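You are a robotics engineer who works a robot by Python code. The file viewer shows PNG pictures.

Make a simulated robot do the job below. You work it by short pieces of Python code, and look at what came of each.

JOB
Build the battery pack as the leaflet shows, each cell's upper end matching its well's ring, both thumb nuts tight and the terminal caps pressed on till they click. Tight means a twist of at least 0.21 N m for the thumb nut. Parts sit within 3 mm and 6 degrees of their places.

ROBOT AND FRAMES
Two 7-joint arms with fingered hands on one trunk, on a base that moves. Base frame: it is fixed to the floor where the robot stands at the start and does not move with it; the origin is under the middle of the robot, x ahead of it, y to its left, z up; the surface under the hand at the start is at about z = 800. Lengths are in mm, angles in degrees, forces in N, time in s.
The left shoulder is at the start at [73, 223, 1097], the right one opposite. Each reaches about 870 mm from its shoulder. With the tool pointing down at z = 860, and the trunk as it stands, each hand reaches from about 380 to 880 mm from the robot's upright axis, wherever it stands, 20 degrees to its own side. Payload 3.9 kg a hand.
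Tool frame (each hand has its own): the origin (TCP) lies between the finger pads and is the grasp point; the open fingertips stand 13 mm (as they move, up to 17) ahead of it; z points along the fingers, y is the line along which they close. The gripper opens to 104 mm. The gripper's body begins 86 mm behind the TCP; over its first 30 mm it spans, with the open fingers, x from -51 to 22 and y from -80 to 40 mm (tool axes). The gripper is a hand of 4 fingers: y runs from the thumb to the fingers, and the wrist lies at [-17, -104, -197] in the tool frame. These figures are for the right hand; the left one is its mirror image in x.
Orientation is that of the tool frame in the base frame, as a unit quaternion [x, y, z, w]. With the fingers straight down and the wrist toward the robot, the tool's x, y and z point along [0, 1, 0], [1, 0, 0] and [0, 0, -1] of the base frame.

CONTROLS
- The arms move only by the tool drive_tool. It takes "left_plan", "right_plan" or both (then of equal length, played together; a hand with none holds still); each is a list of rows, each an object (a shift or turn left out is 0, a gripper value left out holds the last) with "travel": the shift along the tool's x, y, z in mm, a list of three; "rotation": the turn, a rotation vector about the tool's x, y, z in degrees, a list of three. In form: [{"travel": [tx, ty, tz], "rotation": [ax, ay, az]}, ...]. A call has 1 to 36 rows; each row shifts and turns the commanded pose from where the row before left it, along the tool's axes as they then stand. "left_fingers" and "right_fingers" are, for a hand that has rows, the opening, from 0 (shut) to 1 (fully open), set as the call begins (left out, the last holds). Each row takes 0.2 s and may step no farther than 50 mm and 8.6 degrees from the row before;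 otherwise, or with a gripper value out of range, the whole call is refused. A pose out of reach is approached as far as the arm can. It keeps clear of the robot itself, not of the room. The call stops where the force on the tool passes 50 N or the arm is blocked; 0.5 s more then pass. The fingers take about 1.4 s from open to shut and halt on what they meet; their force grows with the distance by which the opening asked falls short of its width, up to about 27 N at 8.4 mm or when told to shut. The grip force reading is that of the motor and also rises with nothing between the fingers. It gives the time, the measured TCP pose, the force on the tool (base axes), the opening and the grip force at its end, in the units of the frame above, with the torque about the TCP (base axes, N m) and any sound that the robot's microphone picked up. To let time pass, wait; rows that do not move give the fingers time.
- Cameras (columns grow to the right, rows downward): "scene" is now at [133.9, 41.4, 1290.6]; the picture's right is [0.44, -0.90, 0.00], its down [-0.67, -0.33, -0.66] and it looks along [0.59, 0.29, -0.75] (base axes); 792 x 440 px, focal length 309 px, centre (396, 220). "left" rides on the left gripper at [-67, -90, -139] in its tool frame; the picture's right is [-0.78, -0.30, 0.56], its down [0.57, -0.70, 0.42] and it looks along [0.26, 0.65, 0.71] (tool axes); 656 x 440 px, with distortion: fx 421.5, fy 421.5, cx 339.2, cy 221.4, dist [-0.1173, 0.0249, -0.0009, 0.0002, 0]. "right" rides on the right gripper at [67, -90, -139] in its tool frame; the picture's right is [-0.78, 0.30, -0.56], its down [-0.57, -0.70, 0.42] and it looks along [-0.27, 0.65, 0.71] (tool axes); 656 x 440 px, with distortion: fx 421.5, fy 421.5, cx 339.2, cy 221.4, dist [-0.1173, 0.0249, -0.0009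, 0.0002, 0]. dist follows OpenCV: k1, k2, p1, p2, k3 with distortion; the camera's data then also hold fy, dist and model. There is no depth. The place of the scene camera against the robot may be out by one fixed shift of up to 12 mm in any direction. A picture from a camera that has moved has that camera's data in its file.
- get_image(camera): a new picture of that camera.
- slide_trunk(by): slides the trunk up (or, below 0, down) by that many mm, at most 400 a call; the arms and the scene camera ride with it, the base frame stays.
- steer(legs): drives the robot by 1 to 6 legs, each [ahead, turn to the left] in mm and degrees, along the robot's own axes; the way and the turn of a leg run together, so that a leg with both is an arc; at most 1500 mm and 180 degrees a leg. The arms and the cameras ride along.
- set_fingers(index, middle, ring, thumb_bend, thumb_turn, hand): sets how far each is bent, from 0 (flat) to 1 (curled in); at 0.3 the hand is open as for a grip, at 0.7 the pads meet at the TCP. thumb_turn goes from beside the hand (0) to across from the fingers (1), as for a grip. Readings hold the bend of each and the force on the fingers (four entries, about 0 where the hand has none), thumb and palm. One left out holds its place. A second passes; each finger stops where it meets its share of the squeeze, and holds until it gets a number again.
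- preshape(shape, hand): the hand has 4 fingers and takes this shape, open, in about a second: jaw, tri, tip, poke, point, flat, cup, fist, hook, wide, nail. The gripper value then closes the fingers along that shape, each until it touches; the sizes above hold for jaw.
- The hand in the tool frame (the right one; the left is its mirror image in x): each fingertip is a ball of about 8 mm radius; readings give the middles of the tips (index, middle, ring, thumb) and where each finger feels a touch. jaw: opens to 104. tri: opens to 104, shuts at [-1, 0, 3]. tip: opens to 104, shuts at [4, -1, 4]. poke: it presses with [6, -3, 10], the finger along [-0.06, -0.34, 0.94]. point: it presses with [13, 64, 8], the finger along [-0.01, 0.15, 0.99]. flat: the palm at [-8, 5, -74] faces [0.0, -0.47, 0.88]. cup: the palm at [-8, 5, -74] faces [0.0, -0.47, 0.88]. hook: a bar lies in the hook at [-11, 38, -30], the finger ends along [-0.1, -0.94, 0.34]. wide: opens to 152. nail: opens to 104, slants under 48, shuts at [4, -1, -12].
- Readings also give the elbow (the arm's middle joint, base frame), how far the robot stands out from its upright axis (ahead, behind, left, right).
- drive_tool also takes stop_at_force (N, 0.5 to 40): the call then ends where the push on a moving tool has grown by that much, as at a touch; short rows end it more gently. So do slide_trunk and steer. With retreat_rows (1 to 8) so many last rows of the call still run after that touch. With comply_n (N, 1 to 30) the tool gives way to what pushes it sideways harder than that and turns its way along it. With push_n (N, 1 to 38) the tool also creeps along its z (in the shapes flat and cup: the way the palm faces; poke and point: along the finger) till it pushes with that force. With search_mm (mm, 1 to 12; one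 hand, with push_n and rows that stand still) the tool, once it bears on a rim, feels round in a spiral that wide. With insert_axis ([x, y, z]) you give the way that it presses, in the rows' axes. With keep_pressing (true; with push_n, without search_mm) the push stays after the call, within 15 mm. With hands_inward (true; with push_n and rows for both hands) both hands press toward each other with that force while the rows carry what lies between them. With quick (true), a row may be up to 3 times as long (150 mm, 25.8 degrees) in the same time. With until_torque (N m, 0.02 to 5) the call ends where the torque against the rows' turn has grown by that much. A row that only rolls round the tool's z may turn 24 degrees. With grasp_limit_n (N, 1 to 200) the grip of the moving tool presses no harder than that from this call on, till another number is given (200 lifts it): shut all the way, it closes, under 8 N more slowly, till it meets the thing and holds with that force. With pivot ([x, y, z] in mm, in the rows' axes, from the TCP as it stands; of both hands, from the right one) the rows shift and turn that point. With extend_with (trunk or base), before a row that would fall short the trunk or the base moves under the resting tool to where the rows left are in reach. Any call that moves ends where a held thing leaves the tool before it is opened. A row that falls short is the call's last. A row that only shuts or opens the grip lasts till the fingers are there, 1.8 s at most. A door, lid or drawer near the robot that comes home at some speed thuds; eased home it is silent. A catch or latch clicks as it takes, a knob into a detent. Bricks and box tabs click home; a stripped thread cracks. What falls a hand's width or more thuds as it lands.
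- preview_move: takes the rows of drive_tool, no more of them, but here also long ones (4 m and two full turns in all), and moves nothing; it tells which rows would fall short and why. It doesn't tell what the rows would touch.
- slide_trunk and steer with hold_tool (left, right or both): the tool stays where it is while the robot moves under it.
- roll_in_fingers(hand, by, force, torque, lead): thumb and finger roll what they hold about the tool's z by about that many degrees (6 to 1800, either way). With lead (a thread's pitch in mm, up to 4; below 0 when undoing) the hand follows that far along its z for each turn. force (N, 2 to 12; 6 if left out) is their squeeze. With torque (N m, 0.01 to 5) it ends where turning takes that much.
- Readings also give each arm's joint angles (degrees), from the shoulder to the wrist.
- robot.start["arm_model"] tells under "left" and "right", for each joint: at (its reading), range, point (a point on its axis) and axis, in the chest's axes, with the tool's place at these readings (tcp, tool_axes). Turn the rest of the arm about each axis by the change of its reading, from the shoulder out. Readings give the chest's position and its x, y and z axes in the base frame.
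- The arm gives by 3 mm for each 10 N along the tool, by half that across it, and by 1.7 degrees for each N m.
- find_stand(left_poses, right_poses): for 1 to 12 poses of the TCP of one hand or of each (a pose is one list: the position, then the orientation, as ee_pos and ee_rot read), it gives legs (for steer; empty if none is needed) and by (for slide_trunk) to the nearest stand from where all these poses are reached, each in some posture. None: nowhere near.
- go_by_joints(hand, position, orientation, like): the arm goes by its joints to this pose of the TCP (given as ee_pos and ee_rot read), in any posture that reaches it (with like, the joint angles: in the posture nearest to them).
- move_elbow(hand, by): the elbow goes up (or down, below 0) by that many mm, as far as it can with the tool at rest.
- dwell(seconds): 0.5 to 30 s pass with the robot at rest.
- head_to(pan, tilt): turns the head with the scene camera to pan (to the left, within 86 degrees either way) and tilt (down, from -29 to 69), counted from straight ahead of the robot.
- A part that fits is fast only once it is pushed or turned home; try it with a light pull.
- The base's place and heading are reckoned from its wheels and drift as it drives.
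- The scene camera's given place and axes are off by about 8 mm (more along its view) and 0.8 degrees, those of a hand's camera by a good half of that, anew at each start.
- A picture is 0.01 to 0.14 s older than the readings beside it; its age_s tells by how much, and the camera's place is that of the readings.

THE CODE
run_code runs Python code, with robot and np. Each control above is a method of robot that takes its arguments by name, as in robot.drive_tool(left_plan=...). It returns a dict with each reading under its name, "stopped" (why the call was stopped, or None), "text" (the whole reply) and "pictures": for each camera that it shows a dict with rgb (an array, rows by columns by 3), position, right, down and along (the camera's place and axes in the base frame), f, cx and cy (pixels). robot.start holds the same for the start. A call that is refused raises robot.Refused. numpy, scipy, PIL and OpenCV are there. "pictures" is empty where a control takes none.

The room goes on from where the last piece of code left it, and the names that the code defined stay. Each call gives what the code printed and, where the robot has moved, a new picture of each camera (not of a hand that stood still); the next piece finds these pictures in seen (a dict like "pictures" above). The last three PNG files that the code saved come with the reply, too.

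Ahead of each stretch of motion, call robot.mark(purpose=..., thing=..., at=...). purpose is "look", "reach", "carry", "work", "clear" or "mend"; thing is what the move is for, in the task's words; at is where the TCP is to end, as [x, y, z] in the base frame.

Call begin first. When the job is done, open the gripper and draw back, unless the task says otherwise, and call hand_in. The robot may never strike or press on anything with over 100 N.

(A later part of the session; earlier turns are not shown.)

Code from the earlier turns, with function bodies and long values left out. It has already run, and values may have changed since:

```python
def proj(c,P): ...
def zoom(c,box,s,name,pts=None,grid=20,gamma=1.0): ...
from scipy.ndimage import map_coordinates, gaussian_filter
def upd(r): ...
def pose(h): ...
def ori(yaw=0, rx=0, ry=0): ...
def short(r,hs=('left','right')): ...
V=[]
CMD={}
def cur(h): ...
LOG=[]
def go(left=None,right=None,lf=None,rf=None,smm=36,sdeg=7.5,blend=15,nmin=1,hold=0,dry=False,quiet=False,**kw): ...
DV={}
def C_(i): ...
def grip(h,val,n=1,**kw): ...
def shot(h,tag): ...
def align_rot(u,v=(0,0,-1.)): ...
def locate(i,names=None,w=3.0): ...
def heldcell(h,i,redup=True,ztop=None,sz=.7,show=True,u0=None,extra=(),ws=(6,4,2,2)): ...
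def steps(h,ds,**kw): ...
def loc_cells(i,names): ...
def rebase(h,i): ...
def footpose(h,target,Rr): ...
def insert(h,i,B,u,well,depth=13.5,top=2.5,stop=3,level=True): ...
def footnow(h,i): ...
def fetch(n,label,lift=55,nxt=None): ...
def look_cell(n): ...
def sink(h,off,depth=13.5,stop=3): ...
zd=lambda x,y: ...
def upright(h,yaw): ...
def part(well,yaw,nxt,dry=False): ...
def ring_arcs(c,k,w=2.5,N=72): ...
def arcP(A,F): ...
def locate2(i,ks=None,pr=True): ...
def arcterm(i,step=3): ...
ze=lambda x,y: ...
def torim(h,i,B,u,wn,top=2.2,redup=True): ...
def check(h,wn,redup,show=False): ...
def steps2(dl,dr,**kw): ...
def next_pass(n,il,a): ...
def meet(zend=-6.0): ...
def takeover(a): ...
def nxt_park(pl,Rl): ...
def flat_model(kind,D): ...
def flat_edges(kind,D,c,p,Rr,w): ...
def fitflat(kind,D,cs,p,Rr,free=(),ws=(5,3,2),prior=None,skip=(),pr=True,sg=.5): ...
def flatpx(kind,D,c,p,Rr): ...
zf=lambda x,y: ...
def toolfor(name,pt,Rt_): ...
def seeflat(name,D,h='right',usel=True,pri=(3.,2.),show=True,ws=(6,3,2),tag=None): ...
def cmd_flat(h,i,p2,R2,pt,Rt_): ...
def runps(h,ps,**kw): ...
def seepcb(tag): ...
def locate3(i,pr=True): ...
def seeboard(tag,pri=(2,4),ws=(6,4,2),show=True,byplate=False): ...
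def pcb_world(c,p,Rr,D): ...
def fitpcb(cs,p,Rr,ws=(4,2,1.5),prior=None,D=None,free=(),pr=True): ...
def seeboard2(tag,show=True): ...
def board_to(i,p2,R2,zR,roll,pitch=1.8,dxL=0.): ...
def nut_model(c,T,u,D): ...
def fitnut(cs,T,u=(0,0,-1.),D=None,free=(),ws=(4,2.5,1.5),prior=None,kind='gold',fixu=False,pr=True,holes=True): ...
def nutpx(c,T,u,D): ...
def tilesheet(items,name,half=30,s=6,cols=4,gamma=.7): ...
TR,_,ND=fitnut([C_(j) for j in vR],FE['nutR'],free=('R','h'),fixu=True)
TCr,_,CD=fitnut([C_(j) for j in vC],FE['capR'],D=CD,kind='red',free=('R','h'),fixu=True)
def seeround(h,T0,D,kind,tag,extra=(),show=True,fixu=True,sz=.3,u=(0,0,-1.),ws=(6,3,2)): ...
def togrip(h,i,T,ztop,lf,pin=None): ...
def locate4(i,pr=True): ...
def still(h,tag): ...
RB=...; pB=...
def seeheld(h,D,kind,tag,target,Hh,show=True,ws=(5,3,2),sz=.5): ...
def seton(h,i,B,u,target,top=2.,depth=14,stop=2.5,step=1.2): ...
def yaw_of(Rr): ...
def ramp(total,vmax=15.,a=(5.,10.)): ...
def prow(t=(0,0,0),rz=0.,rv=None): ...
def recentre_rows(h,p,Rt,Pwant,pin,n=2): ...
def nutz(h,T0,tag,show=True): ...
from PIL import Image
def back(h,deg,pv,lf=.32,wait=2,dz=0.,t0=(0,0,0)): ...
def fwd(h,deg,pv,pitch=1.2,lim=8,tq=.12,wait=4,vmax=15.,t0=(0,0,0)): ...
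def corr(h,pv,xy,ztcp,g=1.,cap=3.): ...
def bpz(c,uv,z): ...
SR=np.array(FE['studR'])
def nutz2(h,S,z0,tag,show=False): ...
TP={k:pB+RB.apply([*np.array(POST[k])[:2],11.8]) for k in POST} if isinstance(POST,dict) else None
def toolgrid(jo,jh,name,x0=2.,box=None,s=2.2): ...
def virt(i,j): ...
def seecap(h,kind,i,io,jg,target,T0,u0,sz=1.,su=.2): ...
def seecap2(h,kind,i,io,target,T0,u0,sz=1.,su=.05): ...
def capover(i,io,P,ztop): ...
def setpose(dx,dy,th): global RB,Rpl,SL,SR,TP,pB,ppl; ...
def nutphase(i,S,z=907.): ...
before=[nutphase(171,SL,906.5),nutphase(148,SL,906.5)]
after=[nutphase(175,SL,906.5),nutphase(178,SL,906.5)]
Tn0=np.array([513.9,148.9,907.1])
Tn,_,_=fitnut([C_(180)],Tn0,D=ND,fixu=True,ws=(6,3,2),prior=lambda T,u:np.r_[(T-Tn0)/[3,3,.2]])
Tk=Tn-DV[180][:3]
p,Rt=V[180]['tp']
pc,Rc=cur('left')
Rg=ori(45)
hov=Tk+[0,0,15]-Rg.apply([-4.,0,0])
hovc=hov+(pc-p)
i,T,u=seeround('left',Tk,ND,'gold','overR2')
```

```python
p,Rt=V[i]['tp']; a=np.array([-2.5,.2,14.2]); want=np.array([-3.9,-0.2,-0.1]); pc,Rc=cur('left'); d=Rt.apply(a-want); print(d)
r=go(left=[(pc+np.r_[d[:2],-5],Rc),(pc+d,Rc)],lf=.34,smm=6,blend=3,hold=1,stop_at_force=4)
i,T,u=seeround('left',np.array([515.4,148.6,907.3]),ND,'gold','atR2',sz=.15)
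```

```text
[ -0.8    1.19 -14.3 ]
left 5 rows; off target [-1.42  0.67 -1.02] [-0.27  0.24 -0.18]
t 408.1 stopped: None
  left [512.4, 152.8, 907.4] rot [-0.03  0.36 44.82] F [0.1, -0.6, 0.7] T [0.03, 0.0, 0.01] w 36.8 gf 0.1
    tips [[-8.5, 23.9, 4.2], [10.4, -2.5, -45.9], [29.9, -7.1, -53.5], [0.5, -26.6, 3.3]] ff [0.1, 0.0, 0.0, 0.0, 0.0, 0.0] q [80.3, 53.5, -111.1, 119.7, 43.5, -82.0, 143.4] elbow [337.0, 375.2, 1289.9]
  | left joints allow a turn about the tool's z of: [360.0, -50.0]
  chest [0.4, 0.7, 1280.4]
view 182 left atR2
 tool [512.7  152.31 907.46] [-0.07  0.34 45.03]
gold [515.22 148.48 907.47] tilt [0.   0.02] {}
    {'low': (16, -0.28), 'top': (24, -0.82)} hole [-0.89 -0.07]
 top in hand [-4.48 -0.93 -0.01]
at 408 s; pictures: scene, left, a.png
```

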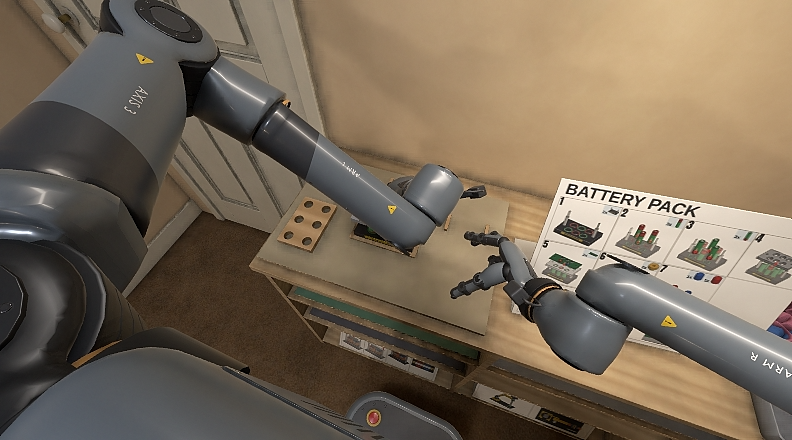

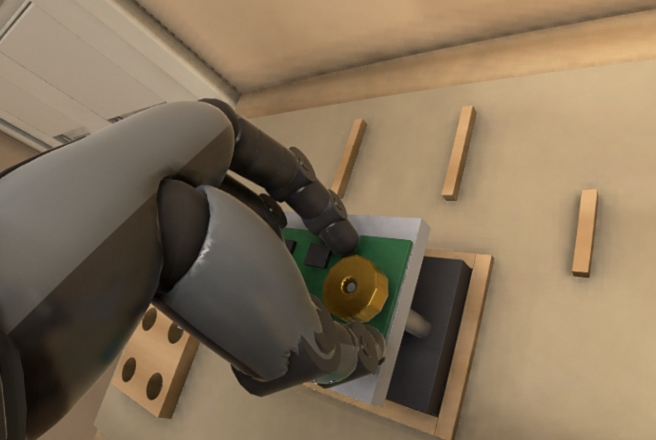

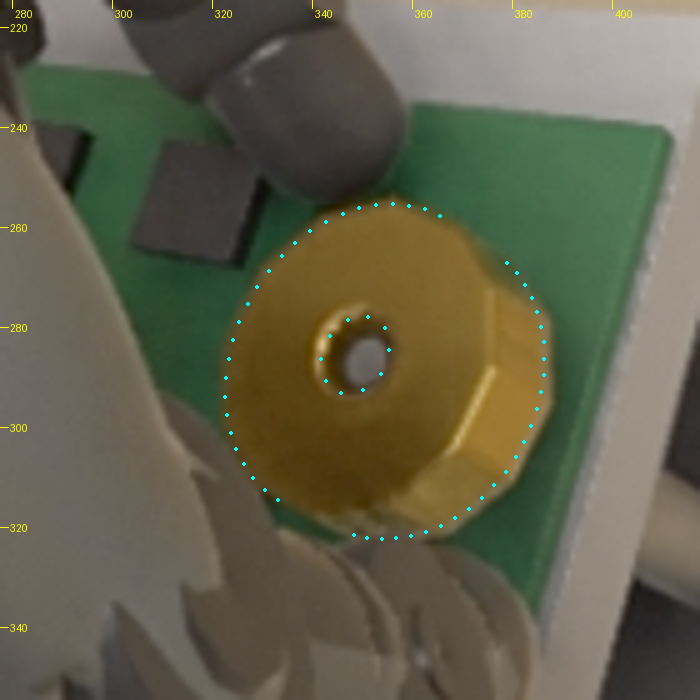

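```python
robot.mark(purpose='mend',thing='right thumb nut',at=[515,152,907])
rows=[prow(t=(-.8,-.4,0))]+[prow()]*6+[prow(rz=2.5)]*13
r=upd(robot.drive_tool(left_plan=rows,pivot=[-3.7,-0.5,3.5],left_fingers=0.,grasp_limit_n=25,until_torque=.29)); LOG.append(r); CMD['left']=None
short(r,['left']); print('yaw',yaw_of(pose('left')[1]))
i,T,u=seeround('left',np.array([515.3,148.5,907.3]),ND,'gold','retight',sz=.15)
DV[i]=np.array([-1.2,.2,-.4,0,0,0]); locate4(i); locate4(i)
Image.fromarray(np.hstack([after_ for after_ in (nutphase(180,SR,906.5),nutphase(i,SR,906.5))])).save('c.png')
```

```text
t 415.2 stopped: stopped in row 20 (left hand): the torque grew by the amount asked; the commanded pose is now the measured one
  left [513.6, 150.9, 906.8] rot [-0.07  0.09 15.11] F [-0.7, -0.3, 0.2] T [0.05, 0.0, 0.26] w 20.8 gf 24.8
    tips [[-8.1, 15.8, 3.9], [10.8, -2.1, -57.0], [30.6, -4.6, -64.8], [1.1, -20.0, 1.4]] ff [22.0, 0.0, 0.1, 0.0, 23.3, 0.1] q [82.5, 61.8, -119.0, 123.2, 24.9, -62.5, 124.4] elbow [311.9, 407.4, 1307.8]
  | left_touch: [[-7.6, 11.7, 4.3], -, -, [-0.1, -14.1, 1.9]]
  | left joints allow a turn about the tool's z of: [360.0, -80.0]
  | stopped in row 20 (left hand): the torque grew by the amount asked; the commanded pose is now the measured one
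  chest [-0.1, 0.0, 1279.6]
yaw 15.11427200468847
view 183 left retight
 tool [514.16 151.25 907.71] [-0.06  0.21 15.17]
gold [514.75 148.26 907.35] tilt [0.01 0.01] {}
    {'low': (12, -0.15), 'top': (18, -0.79)} hole [-0.24 -0.42]
 top in hand [-3.04 -0.21  0.36]
 by stack 9 59 [-0.09  0.59 -0.38 -0.06 -0.01  0.09]
 by stack 8 60 [-0.05  0.6  -0.4  -0.06 -0.01  0.09]
at 415 s; pictures: scene, left, a.png, c.png
```

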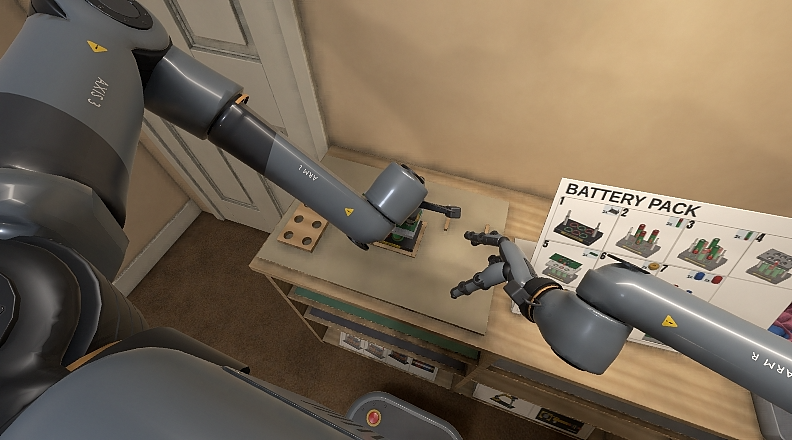

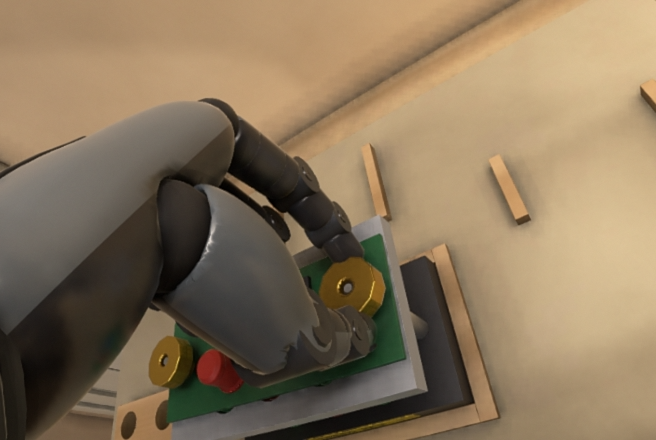

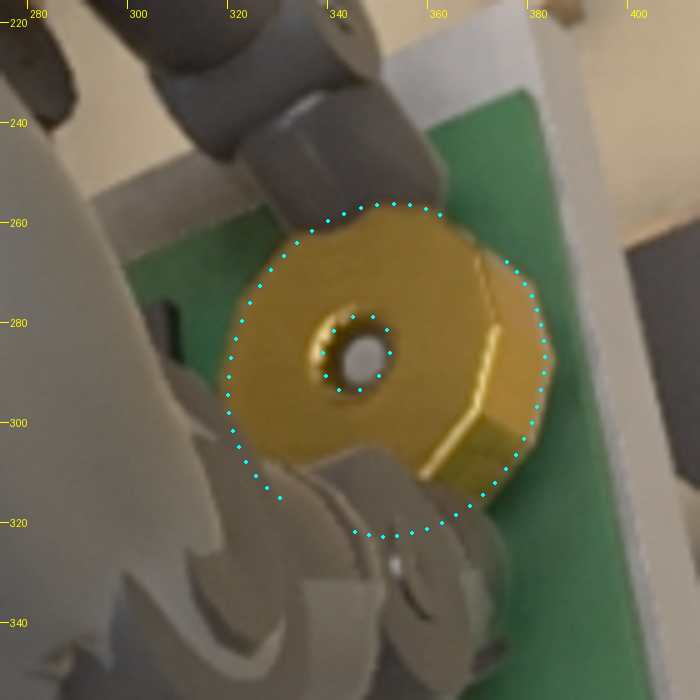

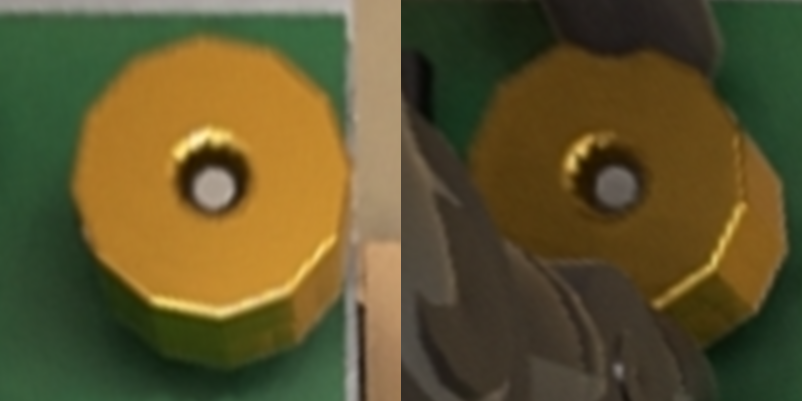

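```python
r=upd(robot.drive_tool(left_plan=[prow(rz=1.8)]*6,pivot=[-3.4,-0.3,3.5],until_torque=.07)); LOG.append(r); CMD['left']=None
short(r,['left']); print('yaw',yaw_of(pose('left')[1]))
i,T,u=seeround('left',np.array([515.0,148.4,907.3]),ND,'gold','retight2',sz=.15)
DV[i]=DV[183].copy(); locate4(i); locate4(i)
setpose(0,0,0); b0=nutphase(169,SR,906.5); setpose(1.0,11.6,-.6)
Image.fromarray(np.hstack([b0,nutphase(i,SR,906.5)])).save('c.png')
```

```text
t 416.6 stopped: stopped in row 4 (left hand): the torque grew by the amount asked; the commanded pose is now the measured one
  left [513.5, 151.0, 906.9] rot [0.18 0.15 9.82] F [-1.1, -0.5, -0.3] T [-0.02, -0.03, 0.28] w 20.8 gf 25.0
    tips [[-8.1, 15.8, 3.9], [10.8, -2.1, -57.0], [30.6, -4.6, -64.8], [1.1, -20.0, 1.4]] ff [22.9, 0.1, 0.0, 0.1, 23.6, 0.0] q [82.4, 63.3, -119.8, 123.2, 22.1, -58.9, 120.7] elbow [306.5, 411.3, 1307.4]
  | left_touch: [[-8.0, 11.9, 3.2], -, -, [0.7, -14.1, 2.1]]
  | left joints allow a turn about the tool's z of: [360.0, -90.0]
  | stopped in row 4 (left hand): the torque grew by the amount asked; the commanded pose is now the measured one
  chest [0.0, 0.1, 1279.6]
yaw 9.816864233506024
view 184 left retight2
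 tool [513.95 151.16 907.52] [0.13 0.16 9.86]
gold [514.4  147.62 907.36] tilt [0.01 0.01] {}
    {'low': (11, -0.12), 'top': (19, -0.59)} hole [-0.28 -0.86]
 top in hand [-3.57 -0.17  0.15]
 by stack 11 54 [-0.38  0.89 -0.31 -0.01 -0.    0.05]
 by stack 11 54 [-0.38  0.9  -0.32 -0.01 -0.    0.05]
at 417 s; pictures: scene, left, a.png, c.png
```

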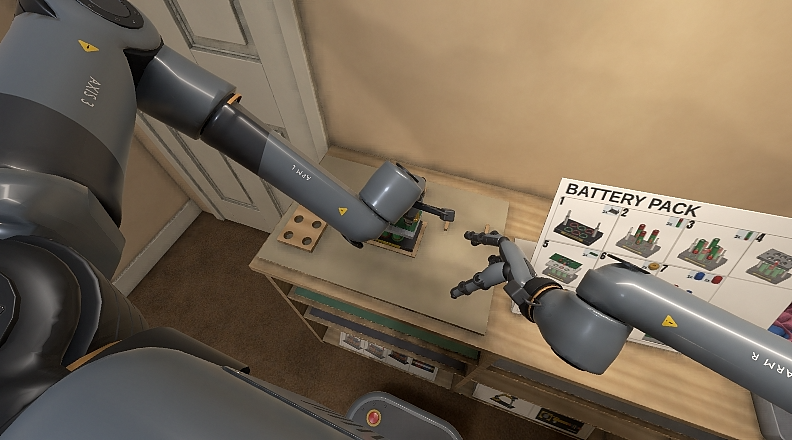

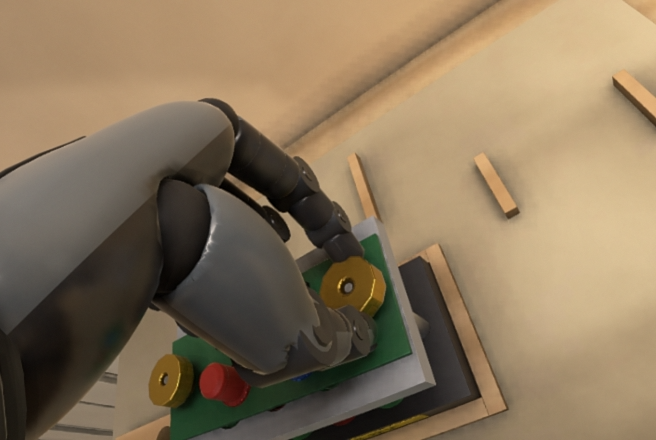

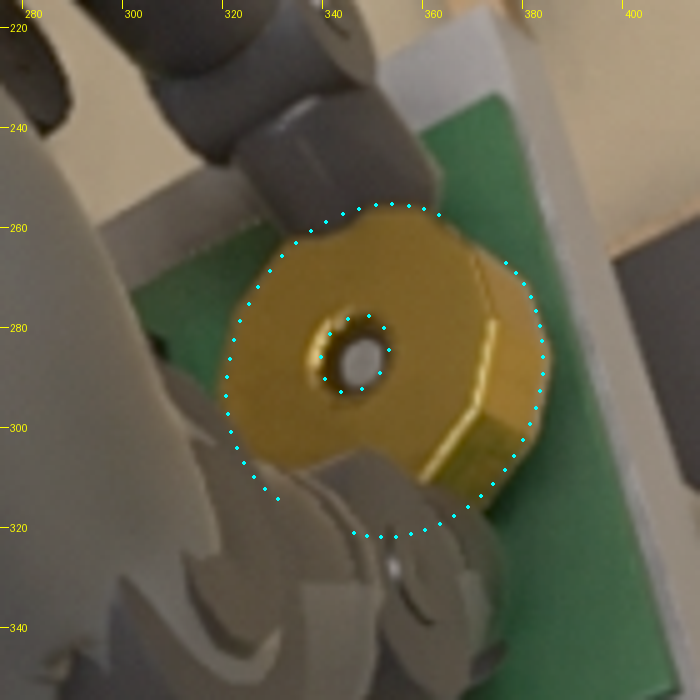

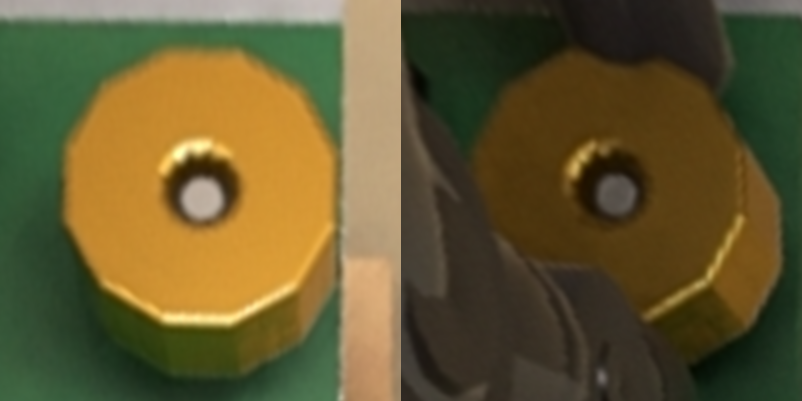

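```python
r=grip('left',.34,n=3); CMD['left']=None; p0,R0=pose('left')
Tb0=np.array([499.5,187.6,908.6]); Rg=ori(8); hov=Tb0+[0,0,16]-Rg.apply([-2.8,-.6,0])
robot.mark(purpose='reach',thing='blue terminal cap',at=[float(v) for v in hov-[0,0,16]])
r=go(left=[(p0+[0,0,21],Rg),(hov+[0,0,4],Rg),(hov,Rg)],smm=14,blend=6,hold=1)
i,T,u=seeround('left',Tb0,CD,'blue','overBlue2',sz=.15)
```

```text
t 418.2 stopped: None
  left [513.6, 151.1, 907.0] rot [0.1  0.24 9.17] F [0.0, -0.4, 0.0] T [0.0, -0.01, 0.0] w 36.6 gf 0.0
    tips [[-8.5, 25.2, 3.6], [10.3, -3.6, -46.2], [30.4, -6.9, -54.1], [0.4, -27.4, 3.4]] ff [0.0, 0.1, 0.0, 0.0, 0.0, 0.0] q [82.5, 63.5, -119.9, 123.2, 21.9, -58.5, 120.3] elbow [305.1, 410.5, 1312.4]
  | left joints allow a turn about the tool's z of: [360.0, -90.0]
  chest [0.0, 0.2, 1279.6]
left 7 rows; off target [ 0.2  -0.26 -1.1 ] [0.08 0.09 0.11]
t 420.1 stopped: None
  left [499.9, 190.2, 923.5] rot [0.09 0.08 8.11] F [0.0, 0.0, 0.1] T [0.02, -0.04, -0.02] w 36.1 gf 0.0
    tips [[-8.5, 25.2, 3.6], [10.3, -3.6, -46.2], [30.4, -6.9, -54.1], [-0.5, -25.5, 2.5]] ff [0.0, 0.0, 0.0, 0.1, 0.1, 0.1] q [83.5, 73.3, -122.1, 128.5, 18.7, -55.2, 116.7] elbow [270.4, 442.9, 1328.3]
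  | left joints allow a turn about the tool's z of: [360.0, -90.0]
  chest [0.9, -0.1, 1279.8]
view 185 left overBlue2
 tool [499.7  189.88 923.9 ] [0.21 0.19 8.29]
blue [498.2  188.13 908.6 ] tilt [-0.  0.] {}
    {'low': (2, -0.35), 'top': (8, -0.04)} hole None
 top in hand [-1.58 -1.69 15.29]
at 420 s; pictures: scene, left, a.png
```

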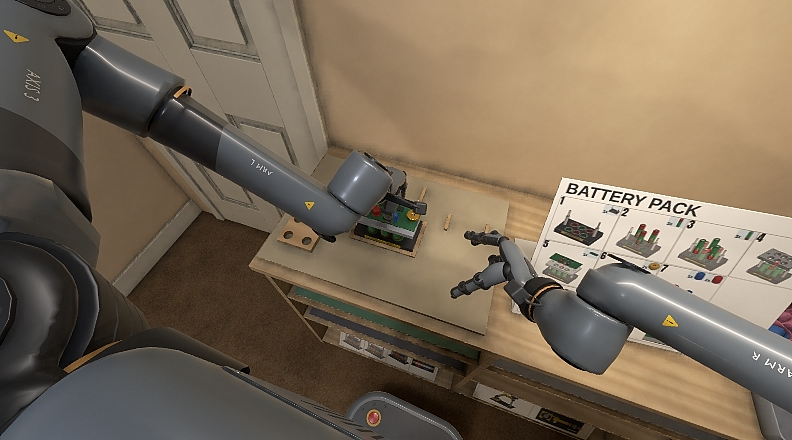

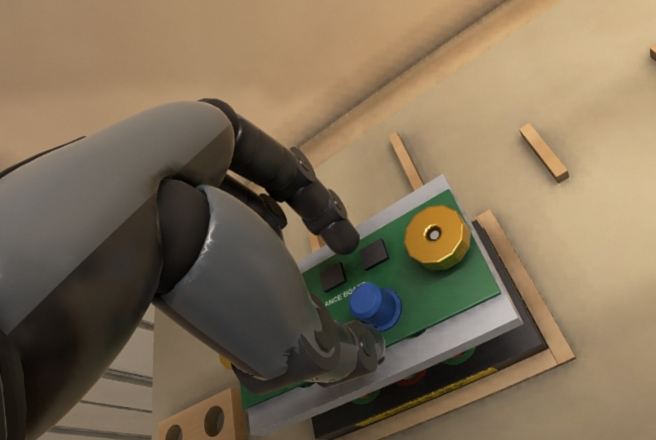

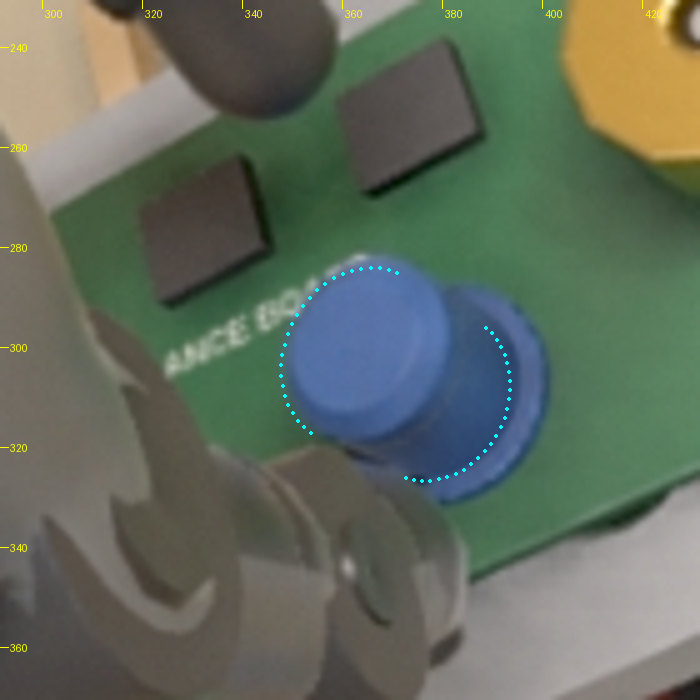

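```python
p,Rt=V[i]['tp']; a=np.array([-2.0,-.4,15.3]); want=np.array([-2.9,-0.6,-0.2]); pc,Rc=cur('left'); d=Rt.apply(a-want); print(d)
r=go(left=[(pc+np.r_[d[:2],-5],Rc),(pc+d,Rc)],lf=.24,smm=6,blend=3,hold=1,stop_at_force=4)
DV[185]=DV[184].copy(); locate4(185); i=shot('left','atBlue2'); DV[i]=DV[185].copy(); locate4(i)
p,Rt=V[i]['tp']; a=Rt.inv().apply(np.r_[TP['blue'][:2],908.3]-p-DV[i][:3]); print('in hand',a)
io=still('right','atBlue2'); DV[io]=DV[179].copy(); locate4(io); capover(i,io,TP['blue'],908.3)
```

```text
[  0.01   0.97 -15.5 ]
left 5 rows; off target [ 0.88 -0.63  1.1 ] [0.08 0.09 0.19]
t 421.5 stopped: None
  left [500.6, 190.8, 910.2] rot [0.09 0.08 8.19] F [0.4, -0.5, 0.4] T [0.01, -0.04, 0.0] w 26.3 gf 0.2
    tips [[-8.4, 19.9, 4.7], [11.0, -4.2, -46.1], [30.4, -6.9, -54.1], [0.1, -21.4, 2.8]] ff [0.0, 0.1, 0.1, 0.0, 0.1, 0.1] q [81.3, 72.0, -122.0, 126.6, 16.7, -54.8, 117.9] elbow [275.9, 443.7, 1321.8]
  | left joints allow a turn about the tool's z of: [360.0, -90.0]
  chest [1.0, -0.0, 1279.8]
 by stack 34 51 [-0.37  0.63 -0.18 -0.    0.01  0.06]
view 186 left atBlue2
 tool [500.31 191.36 909.45] [0.2  0.15 8.43]
 by stack 29 48 [-0.83  0.74 -0.28  0.01  0.03  0.06]
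in hand [-3.78 -1.2   0.85]
view 187 right atBlue2
 by stack 27 66 [-0.37 -0.77 -0.83 -0.06  0.03  0.  ]
at 422 s; pictures: scene, left, a.png, b.png
```

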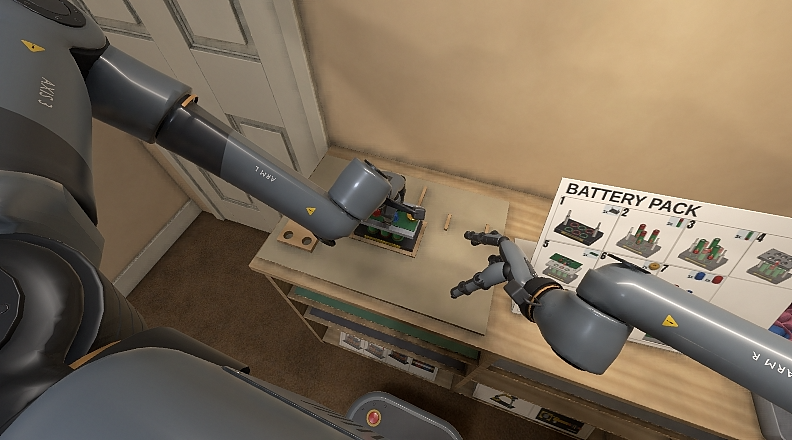

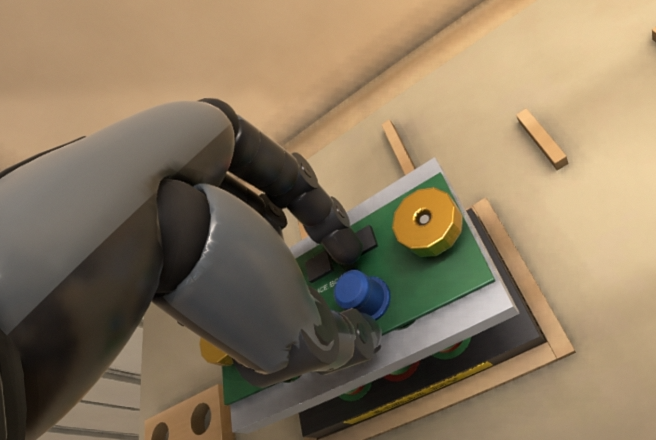

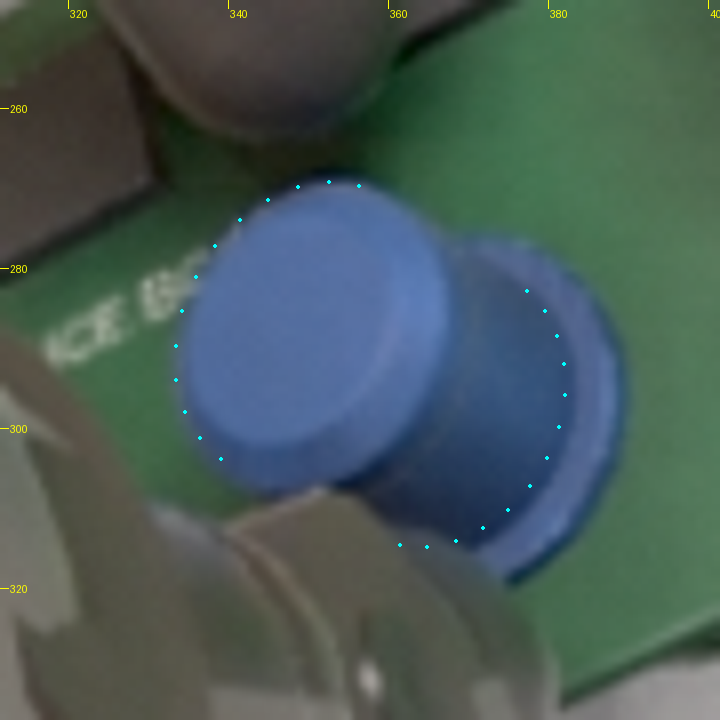

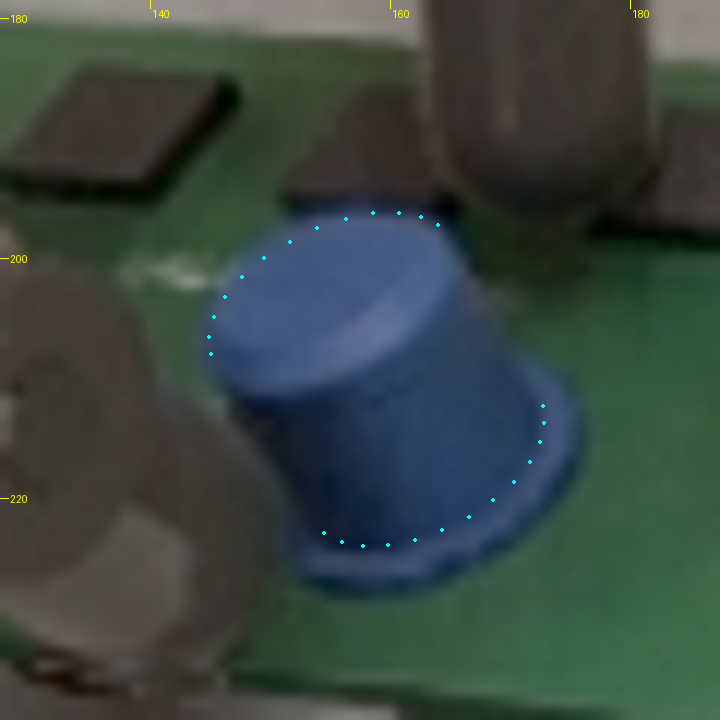

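```python
robot.mark(purpose='work',thing='blue terminal cap',at=[500.3,190.8,909.5])
r=steps('left',[(-.3,0,-1.5)]+[(0,0,0)]*7,left_fingers=0.,grasp_limit_n=8); print(r.get('left_mean force'))
F0=r.get('left_mean force')[2]
dz=float(np.clip((F0+2.5)*.42,.5,2.))
r=steps('left',[(0,0,dz/2)]*2+[(0,0,0)]*3); print(dz,r.get('left_mean force'))
i=shot('left','pullB'); DV[i]=DV[186].copy(); locate4(i)
io=still('right','pullB'); DV[io]=DV[187].copy(); locate4(io); capover(i,io,TP['blue'],908.3)
```

```text
off target [0.88 0.77 0.2 ]
t 423.4 stopped: None
  left [500.3, 192.2, 907.8] rot [0.09 0.08 8.19] F [0.5, -0.6, 0.8] T [0.01, 0.0, 0.03] w 15.6 gf 4.0
    tips [[-8.1, 11.5, 4.1], [10.4, -2.9, -52.2], [30.5, -5.3, -60.6], [-0.2, -17.2, 2.1]] ff [2.7, 0.0, 0.0, 0.0, 2.9, 0.0] q [81.0, 71.8, -121.9, 126.4, 16.5, -54.7, 118.1] elbow [275.3, 441.1, 1320.2]
  | left_touch: [[-7.0, 5.6, 4.5], -, -, [-1.8, -10.0, 1.5]]
  | left joints allow a turn about the tool's z of: [360.0, -90.0]
  chest [0.9, 0.1, 1279.8]
[-0.04, 0.15, 0.34]
off target [ 0.38  0.57 -0.6 ]
t 424.5 stopped: None
  left [499.8, 192.0, 908.2] rot [0.09 0.08 8.19] F [0.9, 0.5, 0.5] T [0.0, -0.02, -0.02] w 15.6 gf 4.2
    tips [[-8.1, 11.5, 4.1], [10.4, -2.9, -52.2], [29.7, -5.5, -61.3], [0.2, -15.8, 2.0]] ff [3.0, 0.1, 0.0, 0.0, 2.3, 0.0] q [81.0, 71.9, -121.9, 126.6, 16.4, -54.8, 118.1] elbow [271.1, 442.2, 1316.1]
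  | left_touch: [[-7.2, 6.8, 4.2], -, -, [-1.9, -10.1, 3.5]]
  | left joints allow a turn about the tool's z of: [360.0, -90.0]
  chest [1.1, 0.1, 1279.8]
1.1927999999999999 [0.45, 0.54, 0.21]
view 188 left pullB
 tool [499.95 191.28 908.08] [0.13 0.29 8.4 ]
 by stack 30 49 [-1.29  0.75 -0.35  0.01  0.03  0.05]
view 189 right pullB
 by stack 33 70 [-0.27 -0.7  -0.83 -0.07  0.03  0.  ]
at 425 s; pictures: scene, left, a.png, b.png
```

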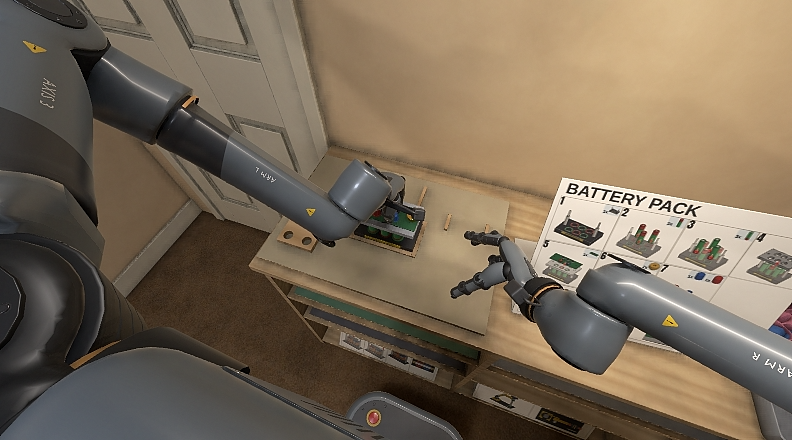

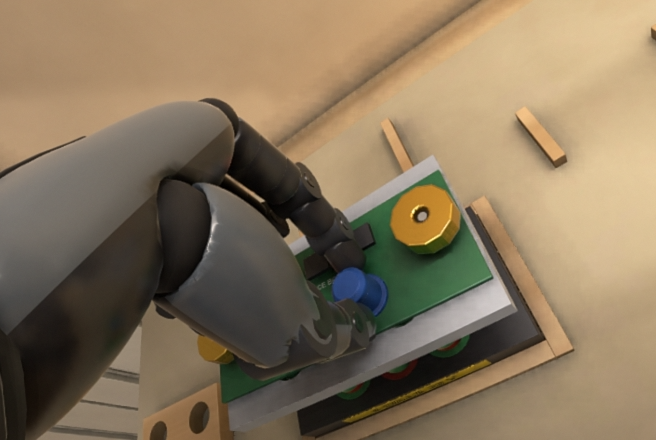

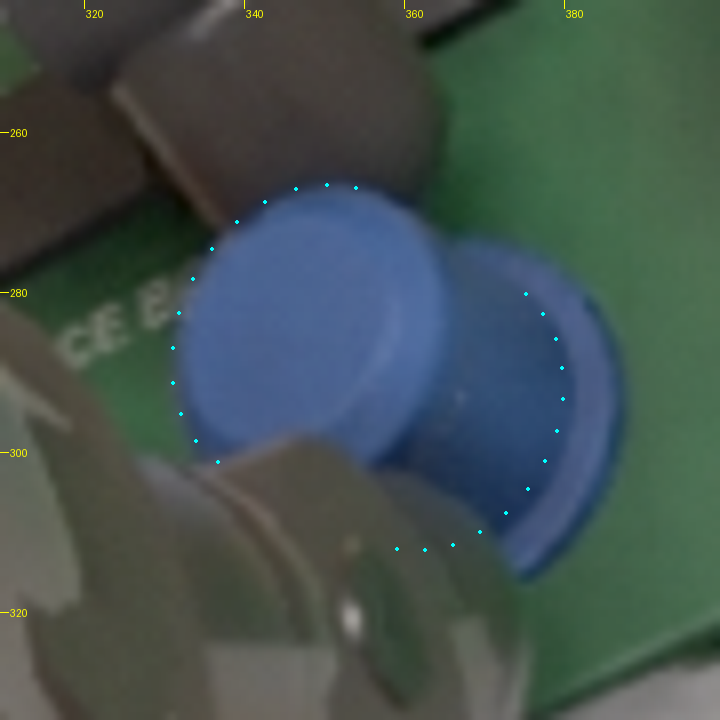

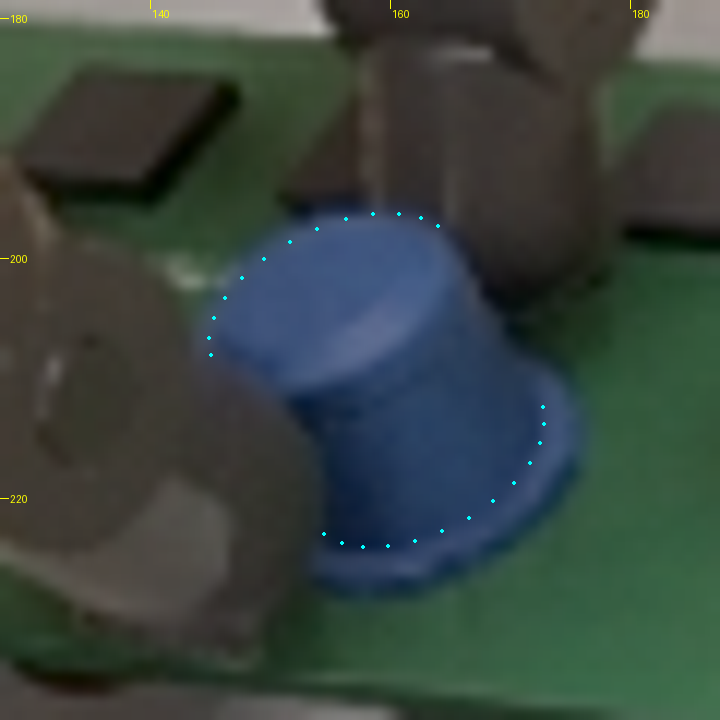

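```python
r=steps('left',[(0,0,.8)]*2+[(0,0,0)]*3); print(r.get('left_mean force'))
i=shot('left','pullB2'); DV[i]=DV[188].copy(); locate4(i)
io=still('right','pullB2'); DV[io]=DV[189].copy(); locate4(io); capover(i,io,TP['blue'],908.3)
```

```text
off target [ 0.28  0.07 -1.7 ]
t 425.6 stopped: None
  left [499.7, 191.5, 908.7] rot [0.1  0.24 8.19] F [-1.1, 0.6, -1.5] T [0.0, -0.01, 0.03] w 15.6 gf 3.4
    tips [[-8.1, 11.5, 4.1], [10.4, -2.9, -52.2], [29.7, -5.5, -61.3], [0.2, -15.8, 2.0]] ff [2.2, 0.1, 0.1, 0.0, 2.4, 0.0] q [81.1, 72.0, -121.9, 126.6, 16.6, -54.8, 117.9] elbow [271.1, 442.2, 1316.1]
  | left_touch: [[-8.0, 7.6, 3.9], -, -, [-1.9, -9.7, 2.3]]
  | left joints allow a turn about the tool's z of: [360.0, -90.0]
  chest [1.1, 0.1, 1279.8]
[-0.33, 0.17, -1.89]
view 190 left pullB2
 tool [499.92 191.89 909.84] [0.18 0.13 8.37]
 by stack 33 50 [-1.04  0.43 -1.21 -0.01  0.06  0.05]
view 191 right pullB2
 by stack 35 70 [-0.29 -0.72 -0.82 -0.06  0.03  0.  ]
at 426 s; pictures: scene, a.png, b.png
```

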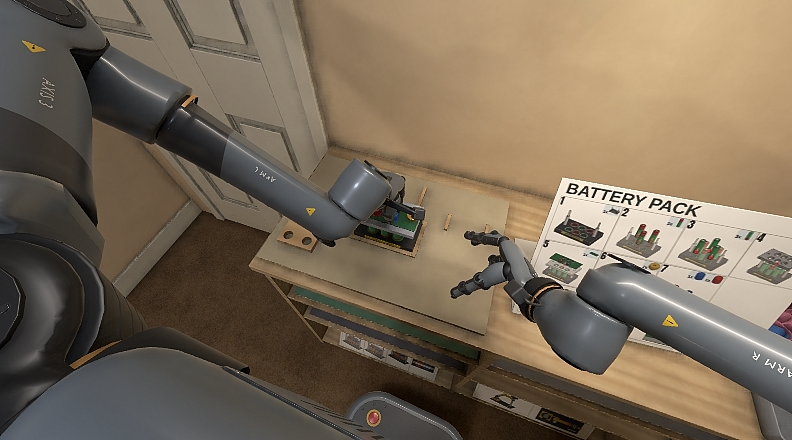

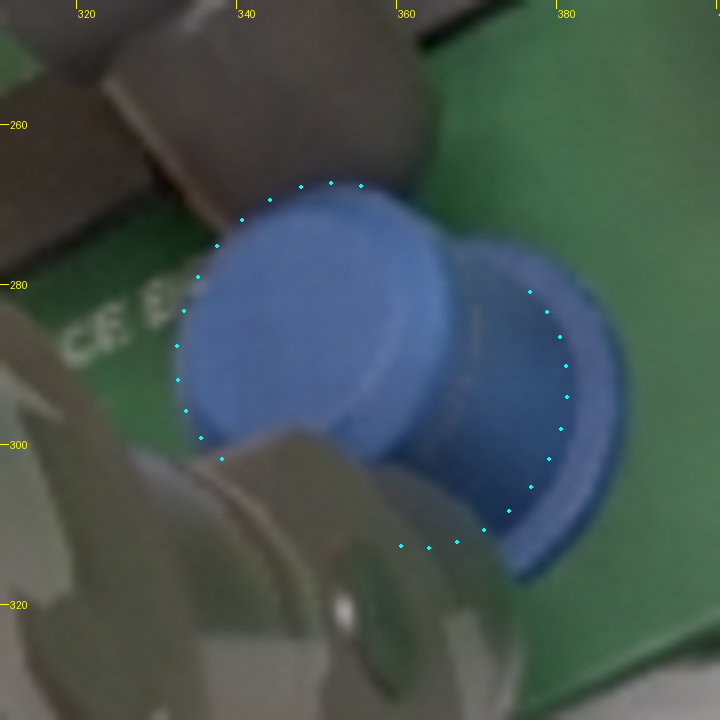

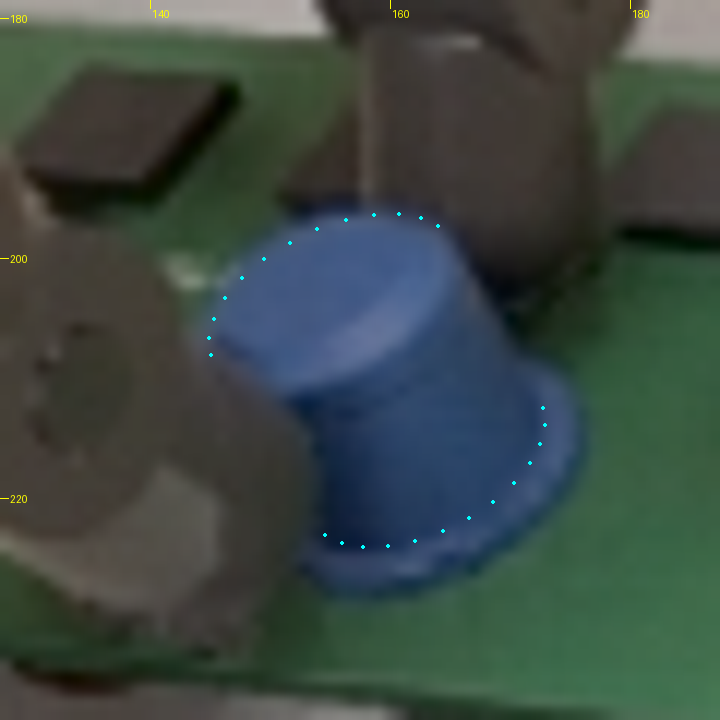

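```python
end=np.array([440,335,990.])
robot.mark(purpose='clear',thing='blue terminal cap',at=[float(v) for v in end])
r=grip('left',.26,n=2); CMD['left']=None; p0,R0=pose('left')
r=go(left=[(p0+[0,0,36],R0),(np.array([475,250,980.]),ori(-5)),(end,ori(-20))],smm=30,blend=18,hold=1,lf=.4)
iL=shot('left','final'); DV[iL]=np.array([-.8,.5,-.4,0,0.03,.05]); locate4(iL); locate4(iL)
iR=still('right','final'); DV[iR]=DV[191].copy(); locate4(iR)
zoom(C_(iR),(40,130,320,340),4,'a.png',gamma=.7)
uv=proj(C_(iL),pB-[0,0,25])[0]; zoom(C_(iL),(int(uv[0]-130),int(uv[1]-120),int(uv[0]+130),int(uv[1]+120)),4,'b.png',gamma=.75)
```

```text
t 427.1 stopped: None
  left [499.8, 192.5, 910.0] rot [0.09 0.08 8.19] F [-0.7, -0.4, 0.6] T [0.0, -0.01, 0.01] w 26.7 gf 0.1
    tips [[-9.1, 19.8, 3.9], [11.9, -4.2, -45.5], [29.9, -7.0, -54.3], [0.4, -22.2, 2.6]] ff [0.0, 0.0, 0.0, 0.1, 0.1, 0.0] q [81.2, 72.3, -121.9, 126.8, 16.6, -54.7, 117.7] elbow [274.9, 445.5, 1320.1]
  | left joints allow a turn about the tool's z of: [360.0, -90.0]
  chest [0.8, -0.0, 1279.8]
left 9 rows; off target [-1.   0.9  2. ] [-0.4  -0.42 -0.2 ]
t 429.3 stopped: None
  left [439.0, 335.9, 992.0] rot [ -0.23  -0.54 -20.2 ] F [0.5, -0.8, -0.5] T [0.01, 0.02, 0.01] w 40.9 gf 0.1
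    tips [[-8.6, 26.4, 3.3], [11.9, -4.2, -45.5], [29.9, -7.0, -54.3], [0.1, -29.5, 2.3]] ff [0.0, 0.0, 0.1, 0.1, 0.1, 0.1] q [89.2, 116.7, -127.6, 137.7, 43.9, -20.2, 43.1] elbow [66.2, 497.3, 1370.5]
  | left joints allow a turn about the tool's z of: [0.0, -120.0]
  chest [-1.0, 0.6, 1281.6]
view 192 left final
 tool [439.76 335.27 991.69] [ -0.17  -0.41 -20.15]
 by stack 66 76 [-0.92  1.02  0.01 -0.01  0.04  0.08]
 by stack 66 76 [-0.92  1.02  0.01 -0.01  0.04  0.08]
view 193 right final
 by stack 64 80 [-0.78 -0.72 -0.82 -0.05  0.05  0.02]
at 429 s; pictures: scene, left, a.png, b.png
```

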